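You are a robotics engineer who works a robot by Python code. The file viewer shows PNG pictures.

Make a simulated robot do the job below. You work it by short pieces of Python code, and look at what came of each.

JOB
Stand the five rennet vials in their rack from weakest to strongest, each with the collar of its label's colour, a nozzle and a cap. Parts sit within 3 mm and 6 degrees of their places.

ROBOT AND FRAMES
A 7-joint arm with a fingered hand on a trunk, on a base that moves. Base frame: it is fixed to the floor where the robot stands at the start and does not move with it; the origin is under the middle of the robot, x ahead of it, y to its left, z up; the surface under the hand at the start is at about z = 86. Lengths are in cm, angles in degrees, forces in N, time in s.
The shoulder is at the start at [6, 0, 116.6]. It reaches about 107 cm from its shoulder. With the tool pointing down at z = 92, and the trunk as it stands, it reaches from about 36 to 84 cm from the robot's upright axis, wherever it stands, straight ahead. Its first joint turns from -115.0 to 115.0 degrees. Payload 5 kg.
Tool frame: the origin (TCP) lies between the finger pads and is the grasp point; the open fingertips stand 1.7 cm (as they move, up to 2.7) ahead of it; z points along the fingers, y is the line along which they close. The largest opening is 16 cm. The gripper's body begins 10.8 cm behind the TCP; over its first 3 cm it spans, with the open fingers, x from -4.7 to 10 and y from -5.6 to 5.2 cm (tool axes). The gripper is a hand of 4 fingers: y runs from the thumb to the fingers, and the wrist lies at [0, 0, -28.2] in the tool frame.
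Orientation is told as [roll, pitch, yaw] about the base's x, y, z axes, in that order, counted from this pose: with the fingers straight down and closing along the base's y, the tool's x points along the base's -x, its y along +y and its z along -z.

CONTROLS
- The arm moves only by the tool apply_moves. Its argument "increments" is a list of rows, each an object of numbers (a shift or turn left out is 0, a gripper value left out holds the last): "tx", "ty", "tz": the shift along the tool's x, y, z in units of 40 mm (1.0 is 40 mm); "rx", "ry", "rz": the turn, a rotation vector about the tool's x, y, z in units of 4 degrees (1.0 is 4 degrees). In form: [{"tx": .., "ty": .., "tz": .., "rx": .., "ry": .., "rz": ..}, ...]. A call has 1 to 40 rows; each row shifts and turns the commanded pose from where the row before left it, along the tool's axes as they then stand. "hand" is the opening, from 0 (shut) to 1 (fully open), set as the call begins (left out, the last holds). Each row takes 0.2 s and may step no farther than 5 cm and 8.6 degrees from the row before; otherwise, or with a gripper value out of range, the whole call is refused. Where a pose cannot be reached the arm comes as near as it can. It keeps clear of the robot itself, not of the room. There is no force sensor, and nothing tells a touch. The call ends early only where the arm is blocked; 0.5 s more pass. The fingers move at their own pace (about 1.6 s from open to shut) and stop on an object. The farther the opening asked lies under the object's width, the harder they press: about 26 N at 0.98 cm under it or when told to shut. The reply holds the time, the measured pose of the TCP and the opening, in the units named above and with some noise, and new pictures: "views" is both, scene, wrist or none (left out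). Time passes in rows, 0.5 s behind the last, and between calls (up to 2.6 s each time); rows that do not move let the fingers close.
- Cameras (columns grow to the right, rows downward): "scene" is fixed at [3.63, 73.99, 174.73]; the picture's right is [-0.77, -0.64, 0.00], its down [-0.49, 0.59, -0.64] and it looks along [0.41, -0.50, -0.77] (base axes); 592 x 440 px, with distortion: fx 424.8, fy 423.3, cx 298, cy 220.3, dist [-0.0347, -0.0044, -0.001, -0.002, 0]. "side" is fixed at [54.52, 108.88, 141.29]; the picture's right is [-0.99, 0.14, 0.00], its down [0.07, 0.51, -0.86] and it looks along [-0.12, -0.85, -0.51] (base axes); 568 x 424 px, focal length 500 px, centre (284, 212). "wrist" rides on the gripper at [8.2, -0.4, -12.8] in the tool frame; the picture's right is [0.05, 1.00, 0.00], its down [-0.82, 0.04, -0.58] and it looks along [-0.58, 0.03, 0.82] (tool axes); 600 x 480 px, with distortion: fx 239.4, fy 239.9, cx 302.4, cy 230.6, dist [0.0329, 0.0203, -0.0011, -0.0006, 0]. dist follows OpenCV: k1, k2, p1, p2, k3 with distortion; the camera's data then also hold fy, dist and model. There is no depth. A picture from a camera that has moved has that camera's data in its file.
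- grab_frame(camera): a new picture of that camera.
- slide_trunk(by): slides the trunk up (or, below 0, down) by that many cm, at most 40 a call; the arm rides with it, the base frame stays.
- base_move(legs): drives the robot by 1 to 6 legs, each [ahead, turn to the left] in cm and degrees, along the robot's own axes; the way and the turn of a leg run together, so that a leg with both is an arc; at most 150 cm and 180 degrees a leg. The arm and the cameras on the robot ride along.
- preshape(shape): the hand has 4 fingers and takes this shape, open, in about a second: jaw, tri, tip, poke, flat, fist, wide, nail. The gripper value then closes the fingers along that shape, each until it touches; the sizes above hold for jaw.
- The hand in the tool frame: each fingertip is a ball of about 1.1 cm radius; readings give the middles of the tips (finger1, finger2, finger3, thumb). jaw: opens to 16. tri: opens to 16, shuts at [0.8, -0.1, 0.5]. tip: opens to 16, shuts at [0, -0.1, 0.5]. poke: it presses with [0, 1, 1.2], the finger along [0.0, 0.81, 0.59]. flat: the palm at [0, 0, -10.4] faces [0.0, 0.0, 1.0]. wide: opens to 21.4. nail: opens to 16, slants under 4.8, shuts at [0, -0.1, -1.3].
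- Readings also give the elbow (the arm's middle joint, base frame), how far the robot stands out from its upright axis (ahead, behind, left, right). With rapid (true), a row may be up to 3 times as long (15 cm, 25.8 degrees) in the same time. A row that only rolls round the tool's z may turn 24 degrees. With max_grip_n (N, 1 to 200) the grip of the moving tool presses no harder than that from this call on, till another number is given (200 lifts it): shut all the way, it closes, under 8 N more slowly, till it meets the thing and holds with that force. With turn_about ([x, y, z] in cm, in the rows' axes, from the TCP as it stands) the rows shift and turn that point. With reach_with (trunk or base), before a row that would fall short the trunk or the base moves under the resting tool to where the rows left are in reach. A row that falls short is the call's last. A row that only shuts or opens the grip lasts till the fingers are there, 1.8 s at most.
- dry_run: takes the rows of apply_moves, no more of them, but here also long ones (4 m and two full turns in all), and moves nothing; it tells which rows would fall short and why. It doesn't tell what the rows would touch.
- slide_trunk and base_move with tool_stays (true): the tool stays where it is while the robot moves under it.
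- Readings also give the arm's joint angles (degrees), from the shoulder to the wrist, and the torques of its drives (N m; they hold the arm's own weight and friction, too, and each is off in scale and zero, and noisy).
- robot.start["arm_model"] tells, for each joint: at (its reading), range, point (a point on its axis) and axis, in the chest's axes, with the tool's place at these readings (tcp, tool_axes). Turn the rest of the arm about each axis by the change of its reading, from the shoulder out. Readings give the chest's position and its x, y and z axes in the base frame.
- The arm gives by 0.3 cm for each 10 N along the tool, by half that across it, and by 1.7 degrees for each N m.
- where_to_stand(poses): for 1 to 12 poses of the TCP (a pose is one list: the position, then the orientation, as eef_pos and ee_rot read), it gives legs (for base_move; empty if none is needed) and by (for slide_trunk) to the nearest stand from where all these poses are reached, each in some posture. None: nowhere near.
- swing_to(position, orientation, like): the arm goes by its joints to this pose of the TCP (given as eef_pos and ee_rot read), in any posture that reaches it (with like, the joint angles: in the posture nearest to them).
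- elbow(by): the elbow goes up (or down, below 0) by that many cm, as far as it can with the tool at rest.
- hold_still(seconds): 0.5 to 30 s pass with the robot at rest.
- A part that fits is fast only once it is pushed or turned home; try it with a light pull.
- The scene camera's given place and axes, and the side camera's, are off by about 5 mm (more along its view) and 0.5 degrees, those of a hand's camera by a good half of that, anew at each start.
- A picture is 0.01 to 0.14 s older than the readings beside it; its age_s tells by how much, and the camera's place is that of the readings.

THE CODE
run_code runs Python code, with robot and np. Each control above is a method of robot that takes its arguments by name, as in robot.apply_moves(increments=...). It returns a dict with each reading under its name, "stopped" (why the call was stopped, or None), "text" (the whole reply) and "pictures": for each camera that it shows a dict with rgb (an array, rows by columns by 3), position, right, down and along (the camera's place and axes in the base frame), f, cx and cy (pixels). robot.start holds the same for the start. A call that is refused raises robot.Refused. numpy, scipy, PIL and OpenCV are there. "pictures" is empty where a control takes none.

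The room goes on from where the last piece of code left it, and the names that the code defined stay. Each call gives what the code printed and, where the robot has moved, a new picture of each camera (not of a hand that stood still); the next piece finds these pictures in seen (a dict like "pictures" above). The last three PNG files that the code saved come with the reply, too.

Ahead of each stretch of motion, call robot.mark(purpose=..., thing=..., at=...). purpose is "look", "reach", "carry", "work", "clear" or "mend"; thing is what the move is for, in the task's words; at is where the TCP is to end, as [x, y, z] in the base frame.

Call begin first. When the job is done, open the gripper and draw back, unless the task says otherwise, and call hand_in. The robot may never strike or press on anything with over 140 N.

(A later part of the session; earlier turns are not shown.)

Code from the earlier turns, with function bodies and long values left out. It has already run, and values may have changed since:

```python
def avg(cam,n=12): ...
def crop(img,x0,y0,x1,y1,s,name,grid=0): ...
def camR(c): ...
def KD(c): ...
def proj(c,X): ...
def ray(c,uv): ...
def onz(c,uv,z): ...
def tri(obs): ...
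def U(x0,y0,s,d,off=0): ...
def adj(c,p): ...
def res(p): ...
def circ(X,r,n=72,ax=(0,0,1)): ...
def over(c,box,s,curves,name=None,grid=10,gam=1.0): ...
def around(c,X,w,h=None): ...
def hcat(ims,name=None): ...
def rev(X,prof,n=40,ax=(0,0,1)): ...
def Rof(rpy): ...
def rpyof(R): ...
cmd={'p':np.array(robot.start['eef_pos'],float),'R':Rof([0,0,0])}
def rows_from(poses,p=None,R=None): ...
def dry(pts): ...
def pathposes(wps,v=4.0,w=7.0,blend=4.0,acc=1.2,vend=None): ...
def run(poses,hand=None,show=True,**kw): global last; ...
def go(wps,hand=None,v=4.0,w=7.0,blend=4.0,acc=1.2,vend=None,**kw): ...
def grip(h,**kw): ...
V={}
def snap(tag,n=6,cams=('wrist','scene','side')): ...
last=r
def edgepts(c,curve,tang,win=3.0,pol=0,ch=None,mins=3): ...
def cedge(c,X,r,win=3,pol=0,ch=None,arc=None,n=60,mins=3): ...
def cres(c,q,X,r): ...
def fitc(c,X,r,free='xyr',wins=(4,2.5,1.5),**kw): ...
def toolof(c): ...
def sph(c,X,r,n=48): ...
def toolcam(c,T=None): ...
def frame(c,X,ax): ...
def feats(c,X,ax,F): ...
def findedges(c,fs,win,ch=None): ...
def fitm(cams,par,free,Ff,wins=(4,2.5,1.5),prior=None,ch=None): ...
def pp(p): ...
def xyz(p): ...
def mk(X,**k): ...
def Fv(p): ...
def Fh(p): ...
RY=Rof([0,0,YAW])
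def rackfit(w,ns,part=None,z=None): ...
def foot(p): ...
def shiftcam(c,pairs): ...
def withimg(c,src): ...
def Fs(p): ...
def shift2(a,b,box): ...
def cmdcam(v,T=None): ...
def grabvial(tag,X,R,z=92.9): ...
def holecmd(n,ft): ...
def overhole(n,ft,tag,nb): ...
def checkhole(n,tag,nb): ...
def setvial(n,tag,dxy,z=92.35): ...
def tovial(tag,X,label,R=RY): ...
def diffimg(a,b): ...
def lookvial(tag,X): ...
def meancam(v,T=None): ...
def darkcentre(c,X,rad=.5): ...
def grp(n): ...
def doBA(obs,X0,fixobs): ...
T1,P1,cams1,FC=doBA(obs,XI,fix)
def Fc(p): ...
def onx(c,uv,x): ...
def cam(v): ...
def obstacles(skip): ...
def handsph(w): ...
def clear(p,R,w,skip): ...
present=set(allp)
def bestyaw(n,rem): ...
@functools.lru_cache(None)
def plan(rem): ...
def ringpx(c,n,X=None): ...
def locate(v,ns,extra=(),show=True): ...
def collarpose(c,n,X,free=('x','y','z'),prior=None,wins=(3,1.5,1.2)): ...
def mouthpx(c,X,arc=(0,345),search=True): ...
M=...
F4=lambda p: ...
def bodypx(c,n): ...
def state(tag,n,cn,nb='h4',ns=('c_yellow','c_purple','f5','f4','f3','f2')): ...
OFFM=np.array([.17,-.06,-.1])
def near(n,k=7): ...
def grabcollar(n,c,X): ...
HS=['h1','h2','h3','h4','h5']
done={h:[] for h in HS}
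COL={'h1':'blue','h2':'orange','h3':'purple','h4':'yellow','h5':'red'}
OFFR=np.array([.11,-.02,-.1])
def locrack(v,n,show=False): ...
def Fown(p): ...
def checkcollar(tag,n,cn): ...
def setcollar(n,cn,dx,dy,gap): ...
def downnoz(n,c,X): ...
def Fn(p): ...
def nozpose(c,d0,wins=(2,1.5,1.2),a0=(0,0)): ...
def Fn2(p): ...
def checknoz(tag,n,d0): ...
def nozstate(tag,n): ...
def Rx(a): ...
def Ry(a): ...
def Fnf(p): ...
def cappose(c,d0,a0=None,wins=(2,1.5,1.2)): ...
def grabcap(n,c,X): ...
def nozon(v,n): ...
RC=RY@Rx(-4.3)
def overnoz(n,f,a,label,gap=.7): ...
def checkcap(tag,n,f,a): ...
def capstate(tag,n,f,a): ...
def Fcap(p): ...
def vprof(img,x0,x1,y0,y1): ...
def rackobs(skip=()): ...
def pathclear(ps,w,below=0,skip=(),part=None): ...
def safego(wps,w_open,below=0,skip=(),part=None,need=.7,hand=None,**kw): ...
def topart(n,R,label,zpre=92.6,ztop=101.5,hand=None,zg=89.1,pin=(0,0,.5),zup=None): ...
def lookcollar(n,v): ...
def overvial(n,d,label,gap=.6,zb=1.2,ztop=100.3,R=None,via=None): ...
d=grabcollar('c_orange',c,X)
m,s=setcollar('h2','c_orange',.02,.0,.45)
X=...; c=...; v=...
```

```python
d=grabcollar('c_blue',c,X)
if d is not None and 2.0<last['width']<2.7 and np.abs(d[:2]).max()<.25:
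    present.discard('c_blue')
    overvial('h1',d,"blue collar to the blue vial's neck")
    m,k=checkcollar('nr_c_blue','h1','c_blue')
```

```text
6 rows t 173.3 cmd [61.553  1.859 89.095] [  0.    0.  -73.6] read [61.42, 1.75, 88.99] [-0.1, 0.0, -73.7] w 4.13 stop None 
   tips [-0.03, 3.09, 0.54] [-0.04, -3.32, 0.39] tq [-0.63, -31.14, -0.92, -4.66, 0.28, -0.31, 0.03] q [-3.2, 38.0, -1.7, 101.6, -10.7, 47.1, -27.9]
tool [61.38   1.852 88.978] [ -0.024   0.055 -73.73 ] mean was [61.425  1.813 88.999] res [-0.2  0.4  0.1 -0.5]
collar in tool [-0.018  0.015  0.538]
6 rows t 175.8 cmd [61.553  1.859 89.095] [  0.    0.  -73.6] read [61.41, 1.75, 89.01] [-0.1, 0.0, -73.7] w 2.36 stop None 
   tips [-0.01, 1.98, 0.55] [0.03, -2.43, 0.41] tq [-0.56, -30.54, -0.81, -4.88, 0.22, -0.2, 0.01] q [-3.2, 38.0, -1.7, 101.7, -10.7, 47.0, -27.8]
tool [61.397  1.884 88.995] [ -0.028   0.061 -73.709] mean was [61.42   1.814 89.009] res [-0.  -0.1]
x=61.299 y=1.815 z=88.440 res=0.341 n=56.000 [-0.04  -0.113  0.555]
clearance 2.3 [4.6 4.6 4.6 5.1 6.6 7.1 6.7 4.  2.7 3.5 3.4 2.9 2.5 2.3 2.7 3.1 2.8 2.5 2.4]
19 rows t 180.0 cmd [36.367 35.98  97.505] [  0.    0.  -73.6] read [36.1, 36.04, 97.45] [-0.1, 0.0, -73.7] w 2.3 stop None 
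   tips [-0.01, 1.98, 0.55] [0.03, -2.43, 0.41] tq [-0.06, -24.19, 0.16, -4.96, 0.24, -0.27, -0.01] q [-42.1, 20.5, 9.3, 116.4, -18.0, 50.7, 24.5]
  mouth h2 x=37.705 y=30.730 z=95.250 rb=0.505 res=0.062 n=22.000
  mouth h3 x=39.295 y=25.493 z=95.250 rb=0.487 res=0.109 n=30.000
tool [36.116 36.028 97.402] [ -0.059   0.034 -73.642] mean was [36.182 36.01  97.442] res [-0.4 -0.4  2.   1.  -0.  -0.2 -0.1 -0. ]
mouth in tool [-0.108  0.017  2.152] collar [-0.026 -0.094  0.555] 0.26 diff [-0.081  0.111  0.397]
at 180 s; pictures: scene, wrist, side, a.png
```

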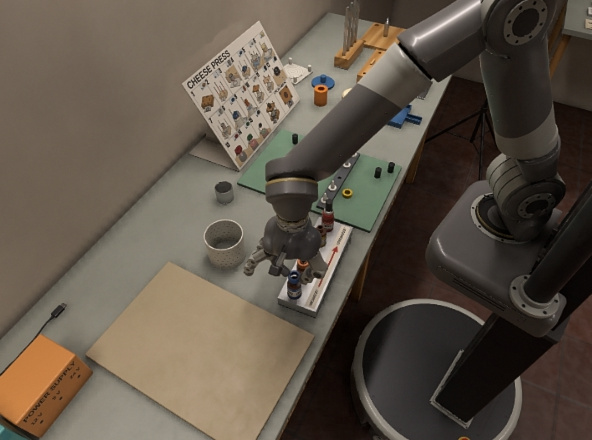

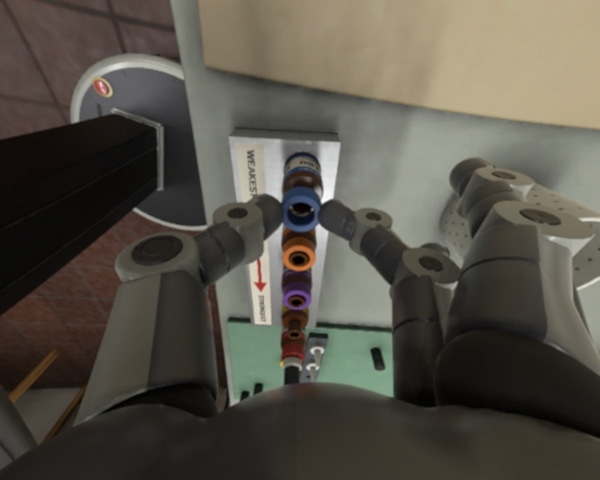

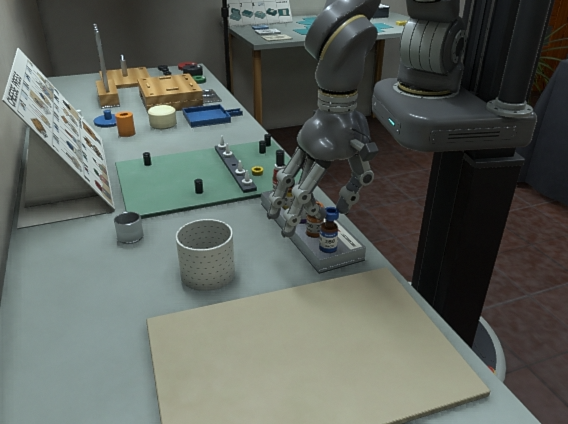

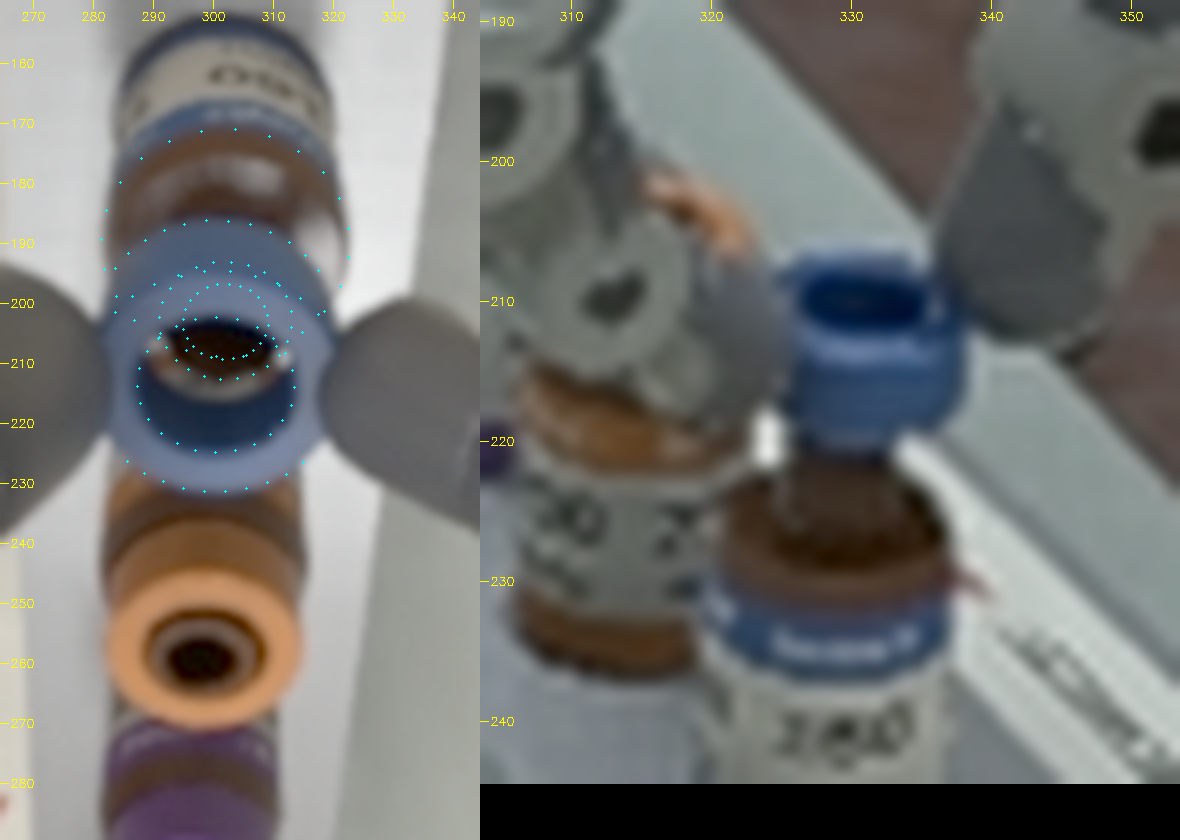

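```python
m,s=setcollar('h1','c_blue',-.08,.09,.4)
RN=RY@Rx(-5)
def Fn1(p): return [('c',1.15,0,-105,105,24,-1),('c',p['rt'],2.57,0,340,16,-1)]
def looknoz(n,v):
    c=locate(v,near(n),show=False); p,cv,E=fitm(c,mk(P1[n],rt=.2),['x','y'],Fn1,wins=(3,1.5,1.2)); X=xyz(p); print(pp(p),'moved',(X-P1[n]).round(2),'level',RY.T@(X-c['tp']))
    over(c,(255,150,350,240),8,cv[0],'a.png',gam=.8); return c,X
if m[2]<.5 and np.abs(s[0]).max()<1.6:
    over(V['on_c_blue']['wrist'],(265,150,345,280),7,[],'b.png',gam=.7)
    robot.mark(purpose="clear",thing="blue collar",at=[36.2,35.9,100])
    grip(3.9/16); snap('rel_c_blue'); done['h1']=['collar']
    X=P1['f2']; robot.mark(purpose="reach",thing="nozzle",at=[52.4,-8.1,90.8])
    t=(X-RN@[0,-.02,.5])*[1,1,0]+OFFM
    safego([(np.r_[cmd['p'][:2],102],RY),((47,15,102.5),RN),(t+[0,0,99.5],RN),(t+[0,0,94.2],RN)],3.9,part='f2',blend=[3,10,4],vend=.8,hand=3.3/16)
    v=snap('pre_f2'); c,X=looknoz('f2',v)
```

```text
7 rows t 181.6 cmd [36.476 35.929 95.505] [  0.    0.  -73.6] read [36.24, 35.87, 95.57] [-0.1, 0.0, -73.7] w 2.3 stop None 
   tips [-0.01, 1.98, 0.55] [0.03, -2.43, 0.41] tq [0.45, -22.4, -0.01, -4.46, 0.19, -0.16, -0.03] q [-41.9, 22.4, 9.0, 117.0, -17.6, 47.7, 25.5]
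tool [36.289 35.843 95.554] [ -0.042   0.02  -73.687] mean was [36.328 35.882 95.522] res [-0.1  0.1 -0.  -0. ]
mouth in tool [ 0.119 -0.099  0.305] collar shift (array([-0.13,  0.22]), 0.95)
1 rows t 183.0 cmd [36.476 35.929 95.505] [  0.    0.  -73.6] read [36.26, 35.92, 95.48] [-0.1, 0.0, -73.7] w 3.89 stop None 
   tips [0.05, 3.0, 0.58] [0.03, -3.19, 0.42] tq [-0.52, -24.12, 0.03, -4.79, 0.19, -0.23, -0.01] q [-42.0, 22.5, 9.0, 117.1, -17.6, 47.5, 25.6]
clearance 1.2 [0.1 1.2 3.8 5.2 5.1 5.1 5.1 2.1 1.2 3.1 6.5 8.1 7.6 8.6 9.1 6.6 5.3 4.5 4.1]
19 rows t 187.3 cmd [52.574 -8.135 94.1  ] [  5.    0.  -73.6] read [52.21, -8.15, 94.08] [4.9, -0.2, -73.4] w 3.3 stop None 
   tips [0.0, 2.78, 0.61] [0.07, -3.03, 0.4] tq [-0.15, -23.74, -1.1, -4.51, 0.35, -0.4, 0.04] q [2.9, 21.9, -9.6, 121.3, 0.8, 38.3, -46.8]
tool [52.437 -8.108 94.04 ] [  4.994  -0.076 -73.441] mean was [52.34  -8.155 94.053] res [ 0.   0.   0.2 -0.1]
x=52.426 y=-8.075 z=88.983 rt=0.200 res=0.120 n=40.000 moved [-0.   -0.01  0.  ] level [ 0.035 -0.002  5.058]
at 187 s; pictures: scene, wrist, side, b.png, a.png
```

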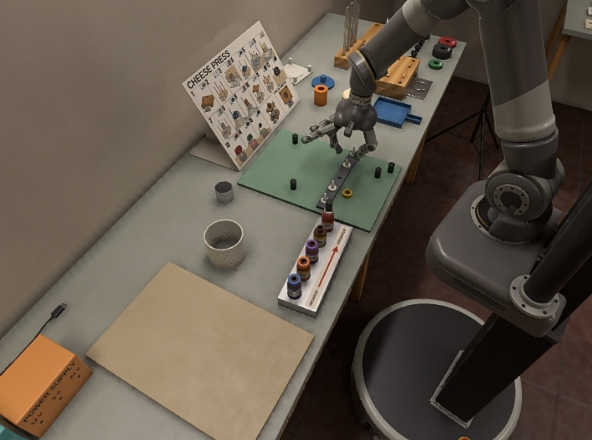

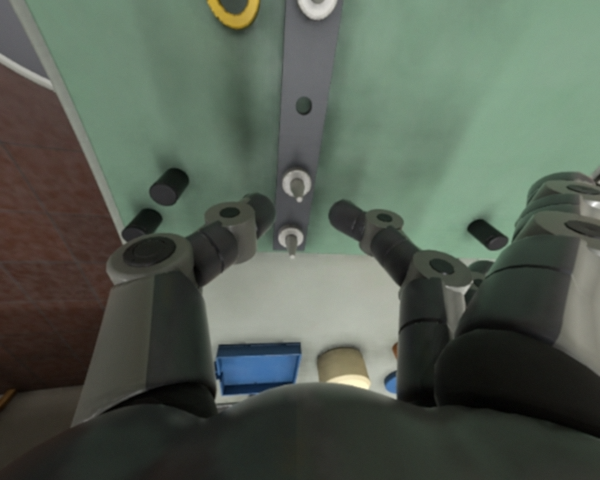

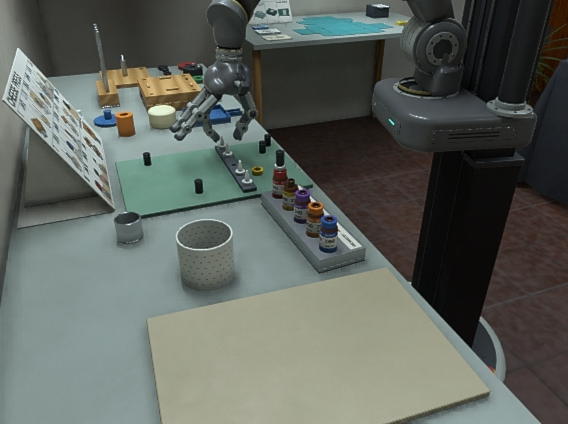

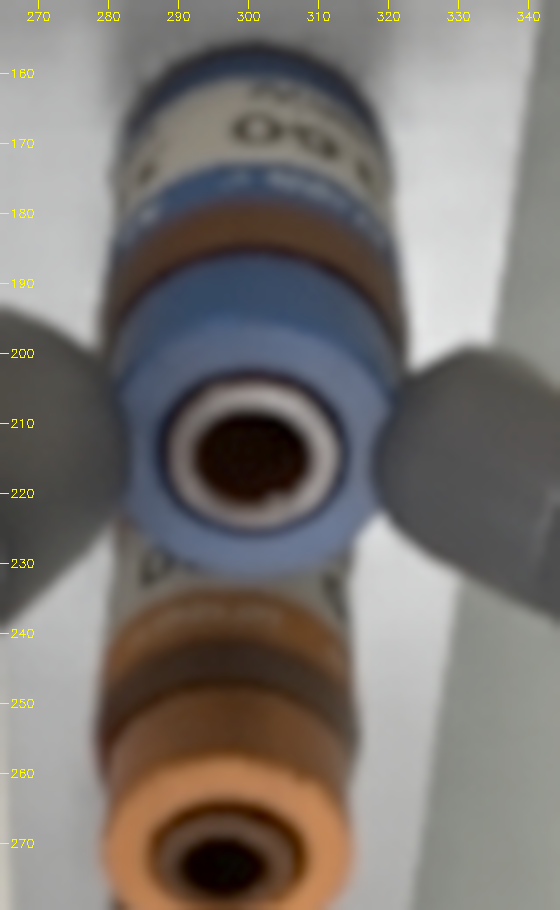

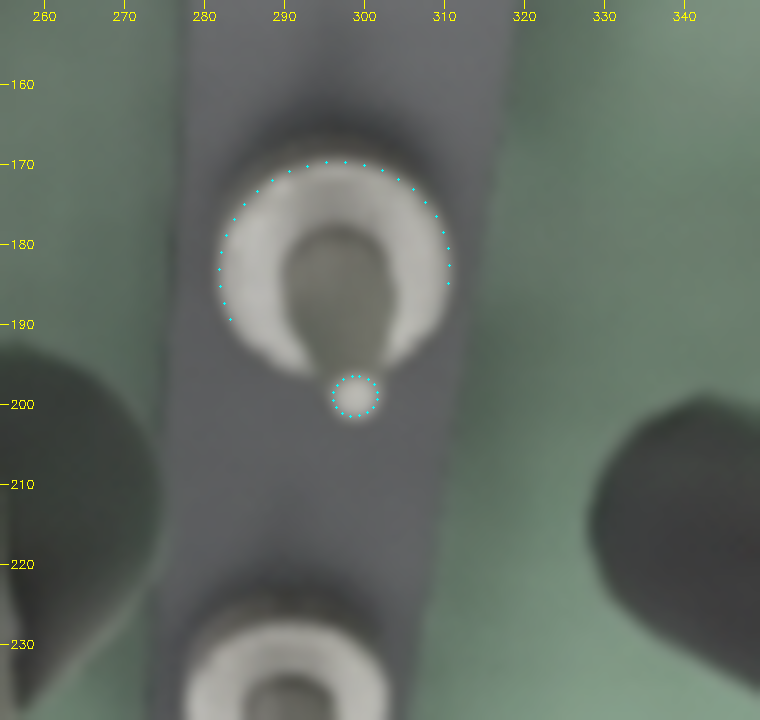

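```python
def grabnoz(n,c,X):
    R=cmd['R']; tgt=cmd['p']+(np.r_[(X-R@[0,0.0,.5])[:2],X[2]+1.78]-c['tp'])
    go([(tgt+[0,0,1.8],R),(tgt,R)],v=1.6,acc=.7,vend=.35,blend=1.2)
    v=snap('at_'+n);c=locate(v,near(n),show=False); p,cv,E=fitm(c,mk(X,rt=.2),['x','y'],Fn1,wins=(3,1.5,1.2)); X=xyz(p); e=RY.T@(X-c['tp']-R@[0,0,.5]); print('flange from pinch (level)',e); i0=over(c,(270,170,335,240),8,cv[0],gam=.7)
    if np.abs(e[:2]).max()>.5: print('far off'); return None,None
    if abs(e[0])>.1 or abs(e[1])>.15: go([(cmd['p']+RY@(e*[1,1,0]),R)],v=.5,acc=.5)
    run([(cmd['p'],R)]*3,hand=0,max_grip_n=7)
    v=snap('grip_'+n,n=10);c=locate(v,[m for m in near(n) if m!=n],show=False)
    f,a,p,cv=nozpose(c,c['tR'].T@(X-c['tp']),wins=(2.5,1.5,1.2),a0=(0,.09)); print('held',f,a,round(p['res'],2),p['n'],'plug',f-1.42*a)
    hcat([i0,over(c,(270,170,335,240),8,cv[0],gam=.6)],'a.png'); return f,a
f,a=grabnoz('f2',c,X)
```

```text
6 rows t 188.7 cmd [52.521 -8.114 90.822] [  5.    0.  -73.6] read [52.25, -8.27, 90.83] [4.9, -0.2, -73.4] w 3.3 stop None 
   tips [0.0, 2.78, 0.61] [0.07, -3.03, 0.4] tq [0.0, -24.52, -0.95, -3.73, 0.34, -0.4, -0.02] q [4.1, 25.7, -8.3, 121.9, 3.6, 33.2, -46.9]
tool [52.403 -8.152 90.739] [  4.987  -0.079 -73.462] mean was [52.355 -8.234 90.764] res [-0.1 -0.1  0.3 -0. ]
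flange from pinch (level) [0.07  0.001 1.258]
3 rows t 191.0 cmd [52.521 -8.114 90.822] [  5.    0.  -73.6] read [52.26, -8.27, 90.84] [4.9, -0.2, -73.4] w 0.76 stop None 
   tips [-0.07, 1.29, 0.61] [-0.02, -1.61, 0.49] tq [-0.59, -24.25, -1.28, -4.07, 0.27, -0.3, 0.03] q [4.1, 25.7, -8.2, 121.9, 3.6, 33.2, -46.9]
tool [52.422 -8.16  90.739] [  4.994  -0.081 -73.464] mean was [52.36  -8.234 90.771] res [ 0.2 -0.2]
held [ 0.07 -0.15  1.75] [-0.018  0.085 -0.996] 0.07 32 plug [ 0.096 -0.271  3.164]
at 191 s; pictures: scene, wrist, side, a.png
```

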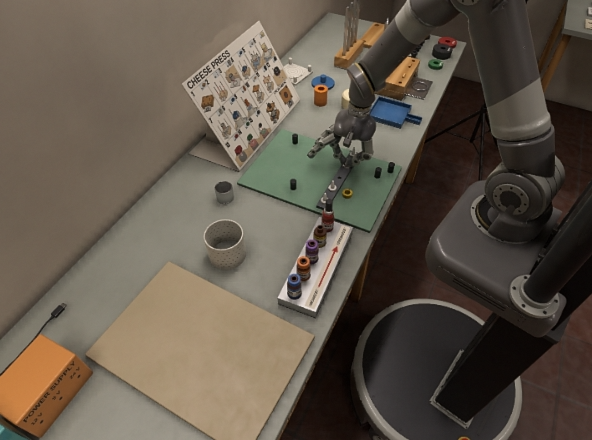

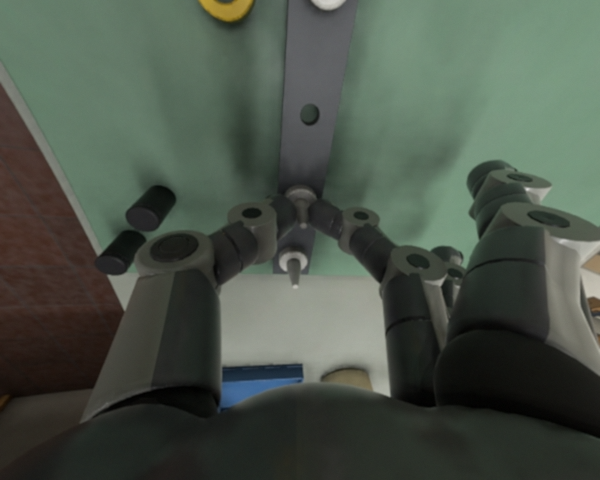

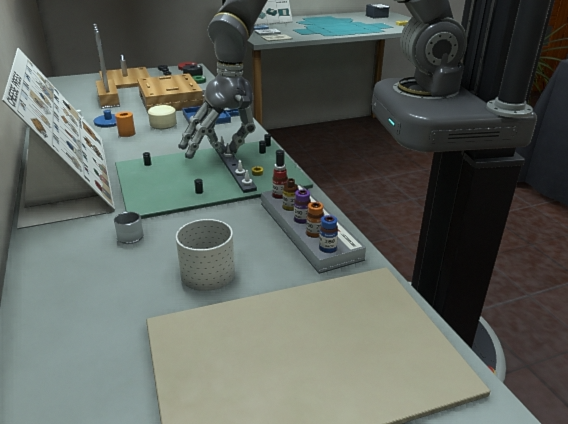

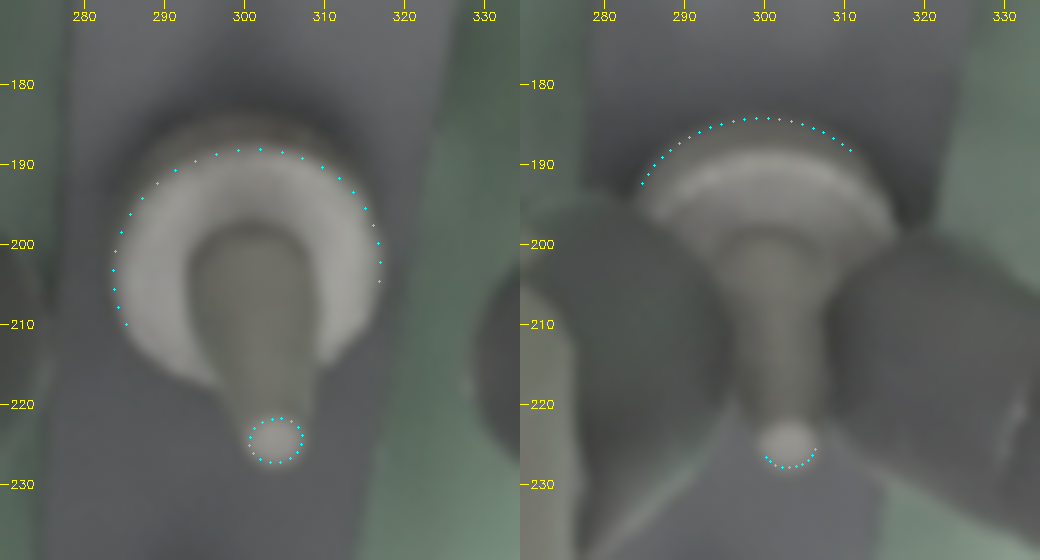

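```python
def Fcol(p): return [('c',1.39,-.3,60,95,6,0),('c',1.39,-.3,-95,-60,6,0),('c',1.39,-1.5,-60,60,20,0),('l',1.59,-3.0,1.59,-2.05,1,6,1),('l',1.59,-3.0,1.59,-2.05,-1,6,1)]
def carrynoz(n,nz,f,a,gap=2.55,ztop=103.8):
    tip=f-1.42*a; t=M[n]+[0,0,gap]-RN@tip+OFFR
    robot.mark(purpose="carry",thing=f"nozzle to the {COL[n]} vial",at=[round(t[0],1),round(t[1],1),97.6])
    present.discard(nz); R=cmd['R']
    ps=[(cmd['p']+[0,0,z],R) for z in(.3,.9,1.8)]; p0=cmd['p'].copy(); cmd['p']=ps[-1][0]
    ps2=pathposes([(np.r_[p0[:2],ztop],R),(np.r_[t[:2],ztop],RN),(t,RN)],blend=[8,ztop-t[2]],vend=.6); cl=pathclear(ps2,.8,3.2,(n,)); cmd['p']=p0
    print('clearance',cl.round(1)[1::2]); assert cl[4:].min()>.6
    run(ps+ps2)
    return highlook(n,nz,f,a)
def highlook(n,nz,f,a):
    v=snap('ov_'+nz,n=10); c=meancam(v,T1)
    f,a,p,cv=nozpose(c,f,wins=(1.8,1.2),a0=a[:2]); tip=c['tp']+c['tR']@(f-1.42*a)
    p5,cv5=mouthpx(c,M[n],(-100,100)); pc,cc,E=fitm(c,mk(xyz(p5)),['x','y'],Fcol,wins=(1.5,1.2))
    e=RY.T@(xyz(p5)-tip); print('flange',f,a,round(p['res'],2),p['n'],'| mouth',pp(p5),'| own-mouth',RY.T@(xyz(pc)-xyz(p5)),round(pc['res'],2),'| mouth - plug (level)',e)
    sd=withimg(FC['side'],v['side'])
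    hcat([over(c,(270,145,335,240),8,cv[0]+cv5[0]+cc[0],gam=.7),over(sd,around(sd,M[n]+[0,0,2],18,24),16,[],gam=.7)],'a.png')
    return f,a,e,xyz(p5)-xyz(pc),xyz(p5)
f,a,e,own,Mn=carrynoz('h3','f2',f,a)
```

```text
clearance [ 1.8  3.5  5.6  9.  10.2  9.3  9.2  7.7  4.3  1.8  2.1  4.3  5.4  5.4  4.8  4.2  4. ]
20 rows t 195.4 cmd [ 39.292  25.486 100.876] [  5.    0.  -73.6] read [39.17, 25.59, 100.75] [4.9, -0.2, -73.4] w 0.76 stop None 
   tips [-0.01, 1.22, 0.61] [-0.02, -1.61, 0.49] tq [0.01, -18.16, -0.29, -4.95, 0.24, -0.43, -0.03] q [-29.4, 8.1, 10.2, 127.8, -17.7, 46.2, 14.9]
flange [ 0.126 -0.134  1.751] [-0.066  0.097 -0.993] 0.26 31 | mouth x=39.196 y=25.593 z=95.250 rb=0.522 res=0.036 n=31.000 | own-mouth [0.063 0.046 0.   ] 0.35 | mouth - plug (level) [-0.129 -0.01   2.398]
at 195 s; pictures: scene, wrist, side, a.png
```

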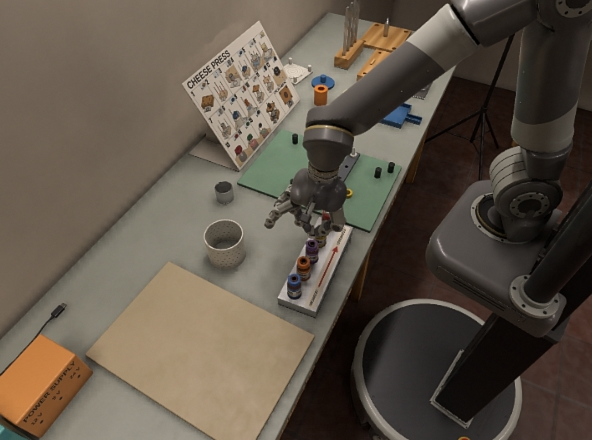

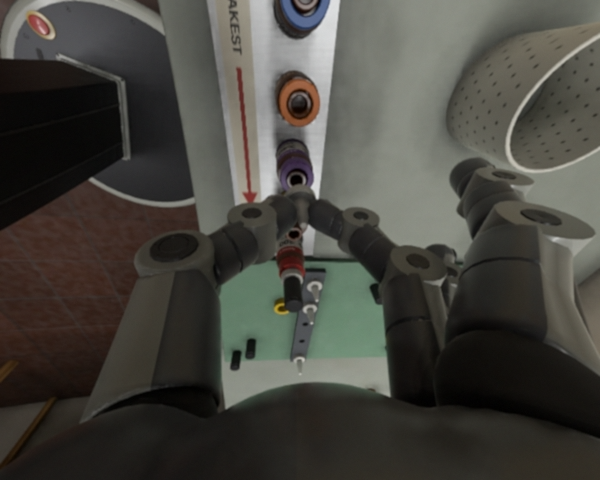

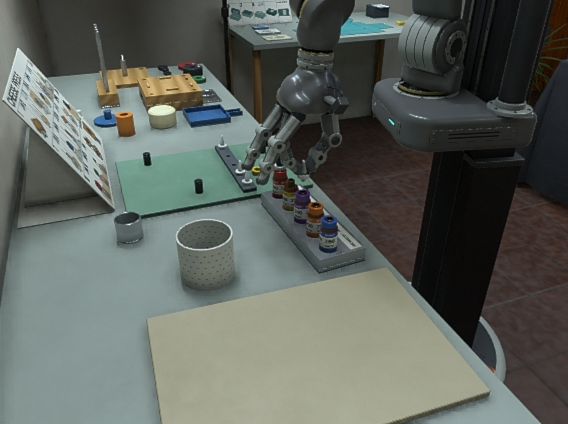

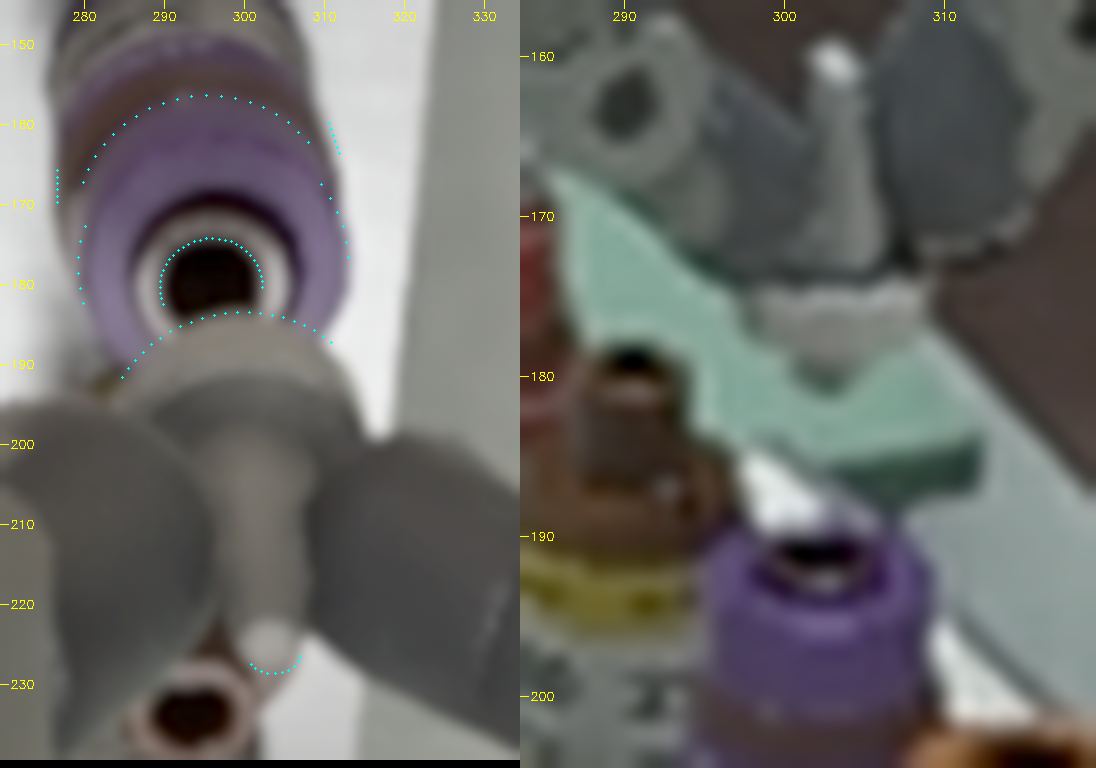

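```python
def nearlook(n,nz,f,a,own,bias=.05):
    v=snap('nr_'+nz,n=10); c=meancam(v,T1)
    f,a,p,cv=nozpose(c,f,wins=(1.8,1.2),a0=a[:2]); tip=c['tp']+c['tR']@(f-1.42*a-[bias,0,0])
    pc,cc,E=fitm(c,mk(M[n]-own),['x','y'],Fcol,wins=(2.5,1.5,1.2))
    e=RY.T@(xyz(pc)+own-tip); print('flange',f,a,round(p['res'],2),p['n'],'| own',xyz(pc)+own,round(pc['res'],2),'| mouth - plug (level)',e)
    sd=withimg(FC['side'],v['side'])
    hcat([over(c,(270,150,335,240),8,cv[0]+cc[0],gam=.7),over(sd,around(sd,M[n]+[0,0,1],16,22),16,[],gam=.7)],'a.png')
    return f,a,e
M['h3']=Mn
go([(cmd['p']+RY@[-.09,-.01,e[2]-.3],RN)],v=1.2,acc=.5,vend=.3)
f,a,e=nearlook('h3','f2',f,a,own)
```

```text
5 rows t 196.9 cmd [39.307 25.397 98.777] [  5.    0.  -73.6] read [38.95, 25.29, 98.84] [4.9, -0.2, -73.4] w 0.76 stop None 
   tips [-0.01, 1.22, 0.61] [-0.02, -1.61, 0.49] tq [-0.95, -18.7, -0.2, -4.82, 0.24, -0.49, 0.05] q [-29.4, 10.2, 10.0, 129.1, -17.5, 42.3, 16.8]
flange [ 0.122 -0.139  1.75 ] [-0.046  0.076 -0.996] 0.07 32 | own [39.151 25.614 95.25 ] 0.29 | mouth - plug (level) [0.135 0.081 0.348]
at 197 s; pictures: scene, wrist, side, a.png
```

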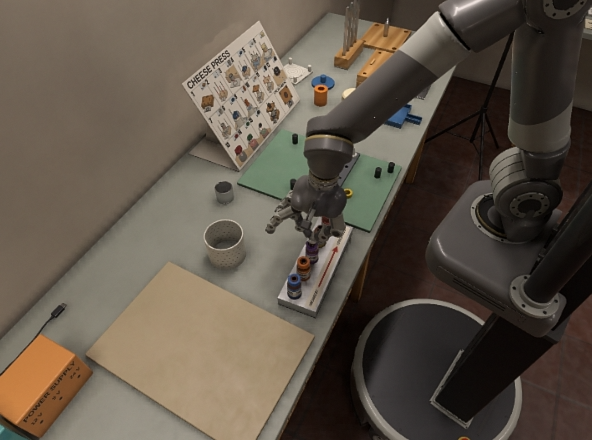

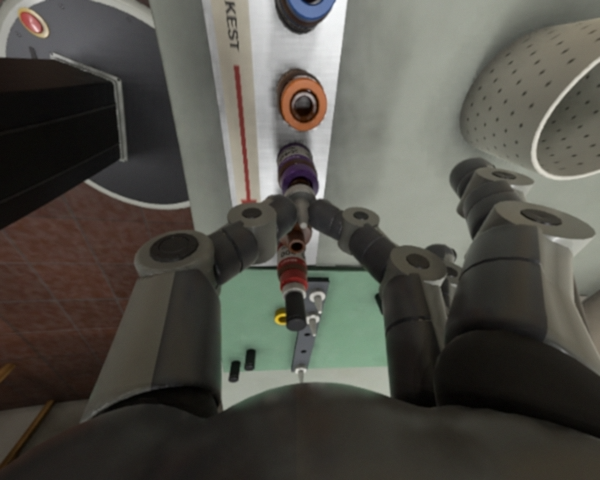

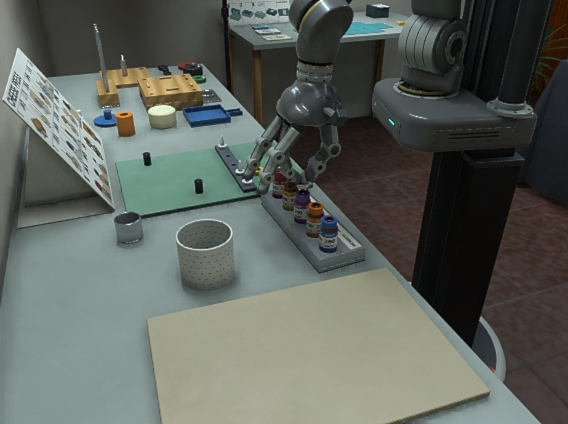

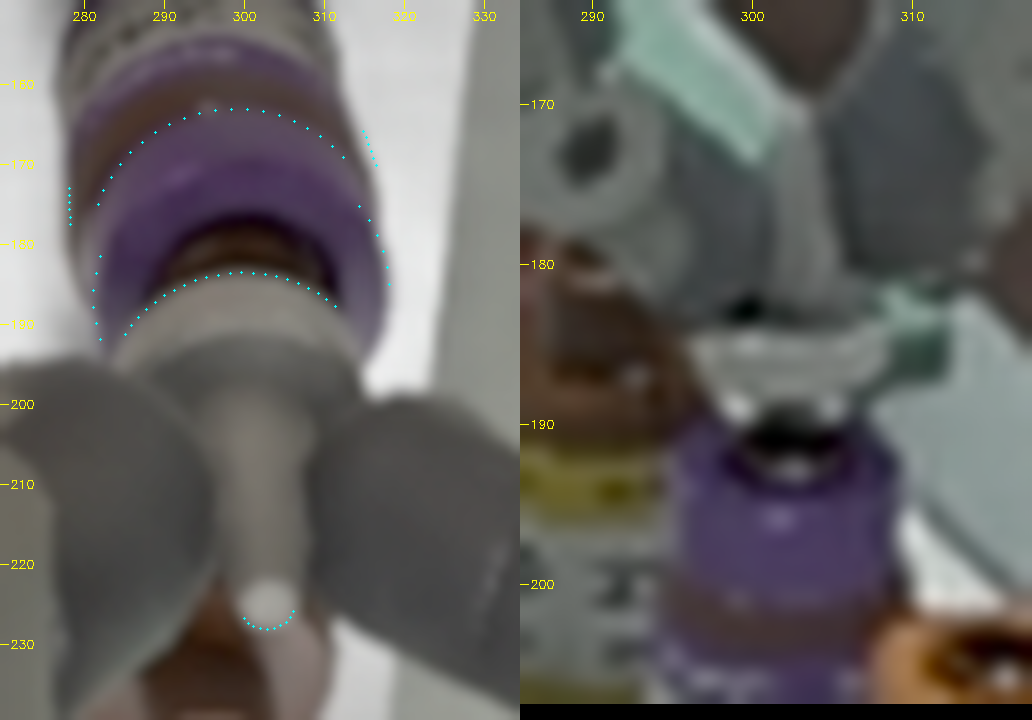

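```python
def Fcol(p): return [('c',.87,-.3,-55,55,22,1),('c',1.39,-1.5,-50,50,8,0),('l',1.59,-3.0,1.59,-2.05,1,6,1),('l',1.59,-3.0,1.59,-2.05,-1,6,1)]
ims=[];oo=[]
for t in('ov_f2','nr_f2'):
    c=meancam(V[t],T1); pc,cc,E=fitm(c,mk(M['h3']),['x','y'],Fcol,wins=(2.5,1.5,1.2)); oo.append(xyz(pc)); print(t,xyz(pc),pc['res'],pc['n']); ims.append(over(c,(270,145,335,200),9,cc[0],gam=.7))
own=M['h3']-oo[0]; tip=c['tp']+c['tR']@(f-1.42*a-[.05,0,0]); print(RY.T@own,'mouth - plug',RY.T@(oo[1]+own-tip)); hcat(ims,'a.png');
```

```text
ov_f2 [39.207 25.652 95.25 ] 0.2543709503217488 42
nr_f2 [39.144 25.685 95.25 ] 0.335016326191507 42
[-0.054 -0.027  0.   ] mouth - plug [0.152 0.068 0.348]
at 197 s; pictures: a.png
```

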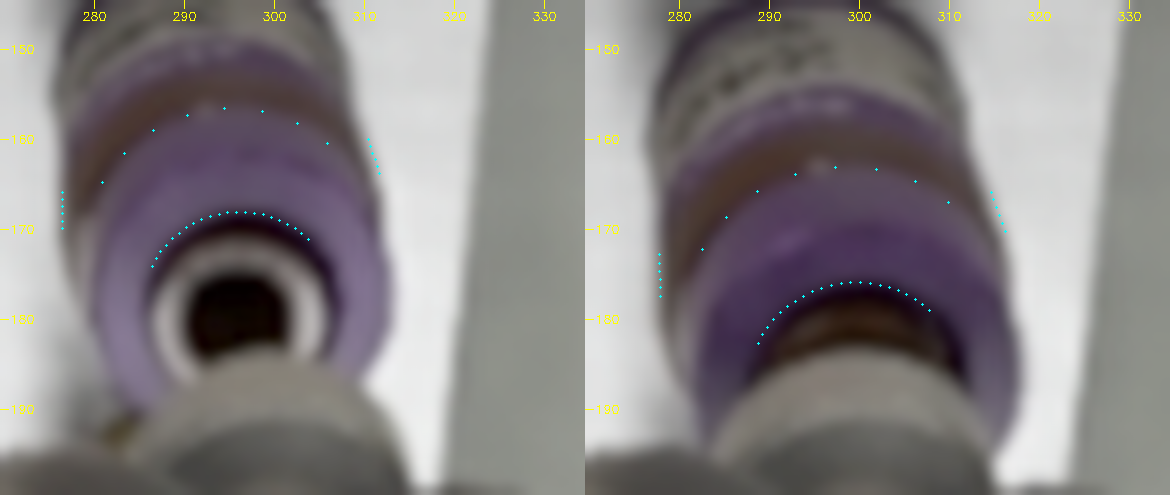

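```python
robot.mark(purpose="work",thing="nozzle: push into the purple vial",at=[39.2,25.5,97.5])
def enter(n,nz,e,k=.8):
    p1=cmd['p']+RY@[e[0]*k,e[1]*k,0]; z0=cmd['p'][2]-e[2]
    run([(p1+[0,0,-.05],RN),(p1+[0,0,-.15],RN),(np.r_[p1[:2],z0-.05],RN),(np.r_[p1[:2],z0-.25],RN),(np.r_[p1[:2],z0-.35],RN)])
    v=snap('in_'+nz,n=8); s=shift2(V['nr_'+nz]['wrist'],v['wrist'],(297,205,308,226)); s2=shift2(V['nr_'+nz]['wrist'],v['wrist'],(289,185,311,199)); print('nozzle in hand',s,s2)
    c=meancam(v,T1); pc,cc,E=fitm(c,mk(M[n]-own),['x','y'],Fcol,wins=(2.5,1.5,1.2)); f1,a1,p,cv=nozpose(c,f,wins=(2,1.2),a0=a[:2]); print('axis',a1,'mouth - plug',RY.T@(xyz(pc)+own-c['tp']-c['tR']@(f1-1.42*a1-[.05,0,0])))
    sd=withimg(FC['side'],v['side'])
    hcat([over(c,(270,150,335,240),8,cv[0]+cc[0],gam=.7),over(sd,around(sd,M[n]+[0,0,1],16,22),16,[],gam=.7)],'a.png')
    return z0,s,s2
z0,s,s2=enter('h3','f2',np.array([.14,.075,.35]))
```

```text
5 rows t 198.2 cmd [39.333 25.521 98.077] [  5.    0.  -73.6] read [39.12, 25.47, 98.3] [5.2, -0.2, -73.3] w 0.77 stop None 
   tips [0.02, 1.24, 0.62] [-0.05, -1.5, 0.29] tq [-0.59, -15.37, -0.18, -2.9, 0.28, -0.13, 0.06] q [-29.7, 10.9, 10.0, 129.1, -17.6, 41.3, 17.6]
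nozzle in hand (array([1.24, 0.67]), 0.94) (array([0.46, 0.45]), 0.96)
axis [-0.061  0.107 -0.992] mouth - plug [-0.046 -0.038 -0.206]
at 198 s; pictures: scene, wrist, side, a.png
```

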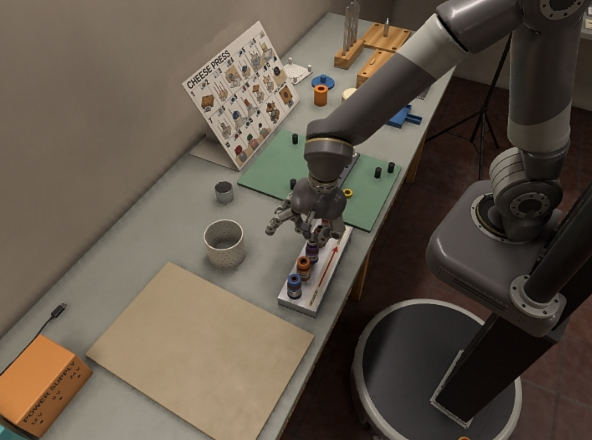

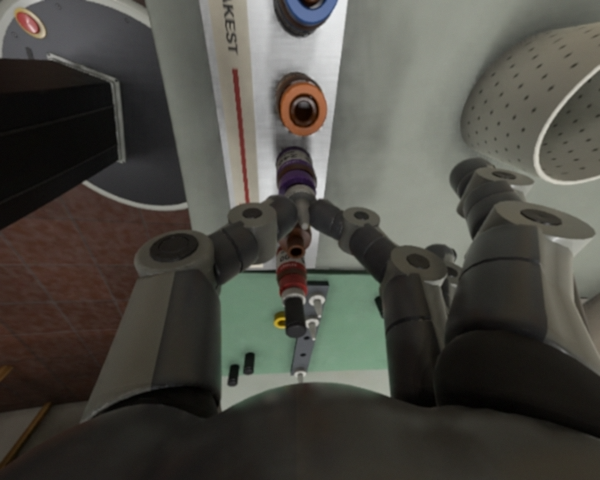

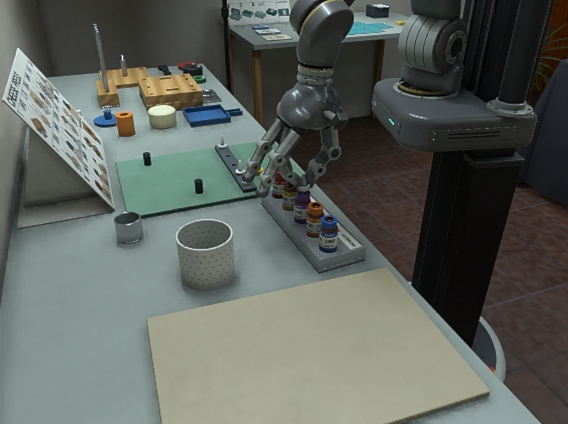

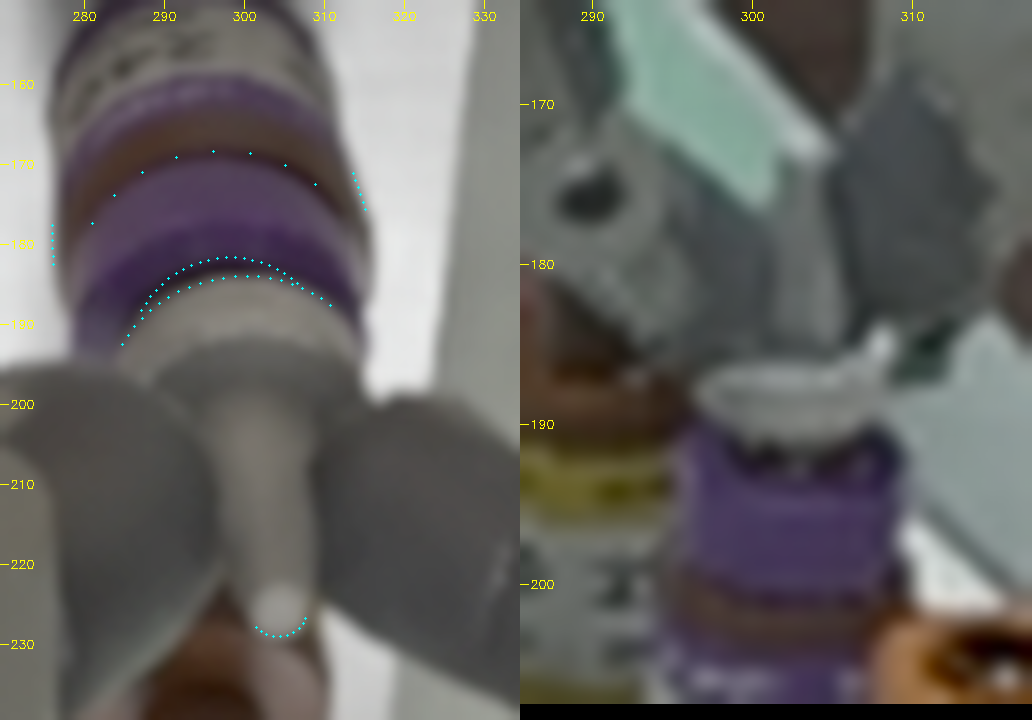

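```python
def sidegap(tag,n):
    v=V[tag]; sd=withimg(FC['side'],v['side']); u,w_=np.round(proj(sd,M[n])[0]).astype(int)
    return vprof(v['side']['rgb'],u-2,u+2,w_-4,w_+6)
def pressnoz(n,nz,z0,dxy=(0,0),depth=1.75):
    p1=cmd['p']+RY@[dxy[0],dxy[1],0]
    zs=np.linspace(cmd['p'][2],z0-depth,8)[1:]
    run([(np.r_[p1[:2],z],RN) for z in zs],hand=0,max_grip_n=8)
    v=snap('pr_'+nz,n=8); c=meancam(v,T1); print('read-cmd z',round(last['eef_pos'][2]-cmd['p'][2],2),sidegap('pr_'+nz,n))
    sd=withimg(FC['side'],v['side']);sc=withimg(FC['scene'],v['scene'])
    hcat([over(c,(275,160,330,240),9,[],gam=.6,grid=5),over(sd,around(sd,M[n]+[0,0,.8],13,19),19,[],gam=.6,grid=5),over(sc,around(sc,M[n]+[0,0,.8],13,19),19,[],gam=.6,grid=5)],'a.png')
pressnoz('h3','f2',z0,(-.04,-.05))
print(sidegap('in4_f3','h5'))
```

```text
7 rows t 199.8 cmd [39.297 25.469 96.677] [  5.    0.  -73.6] read [39.12, 25.5, 97.58] [5.4, 0.0, -73.5] w 0.84 stop None 
   tips [0.02, 1.24, 0.62] [-0.05, -1.5, 0.29] tq [-0.38, -7.41, -0.73, -0.19, 0.24, -0.32, 0.05] q [-29.8, 11.8, 9.9, 129.6, -17.6, 39.5, 18.6]
read-cmd z 0.9 [40. 31. 46. 90. 88. 87. 86. 44. 33. 46.]
[ 43.  33.  53. 116.  69.  60.  56.  21.  40.  38.]
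at 200 s; pictures: scene, wrist, side, a.png
```

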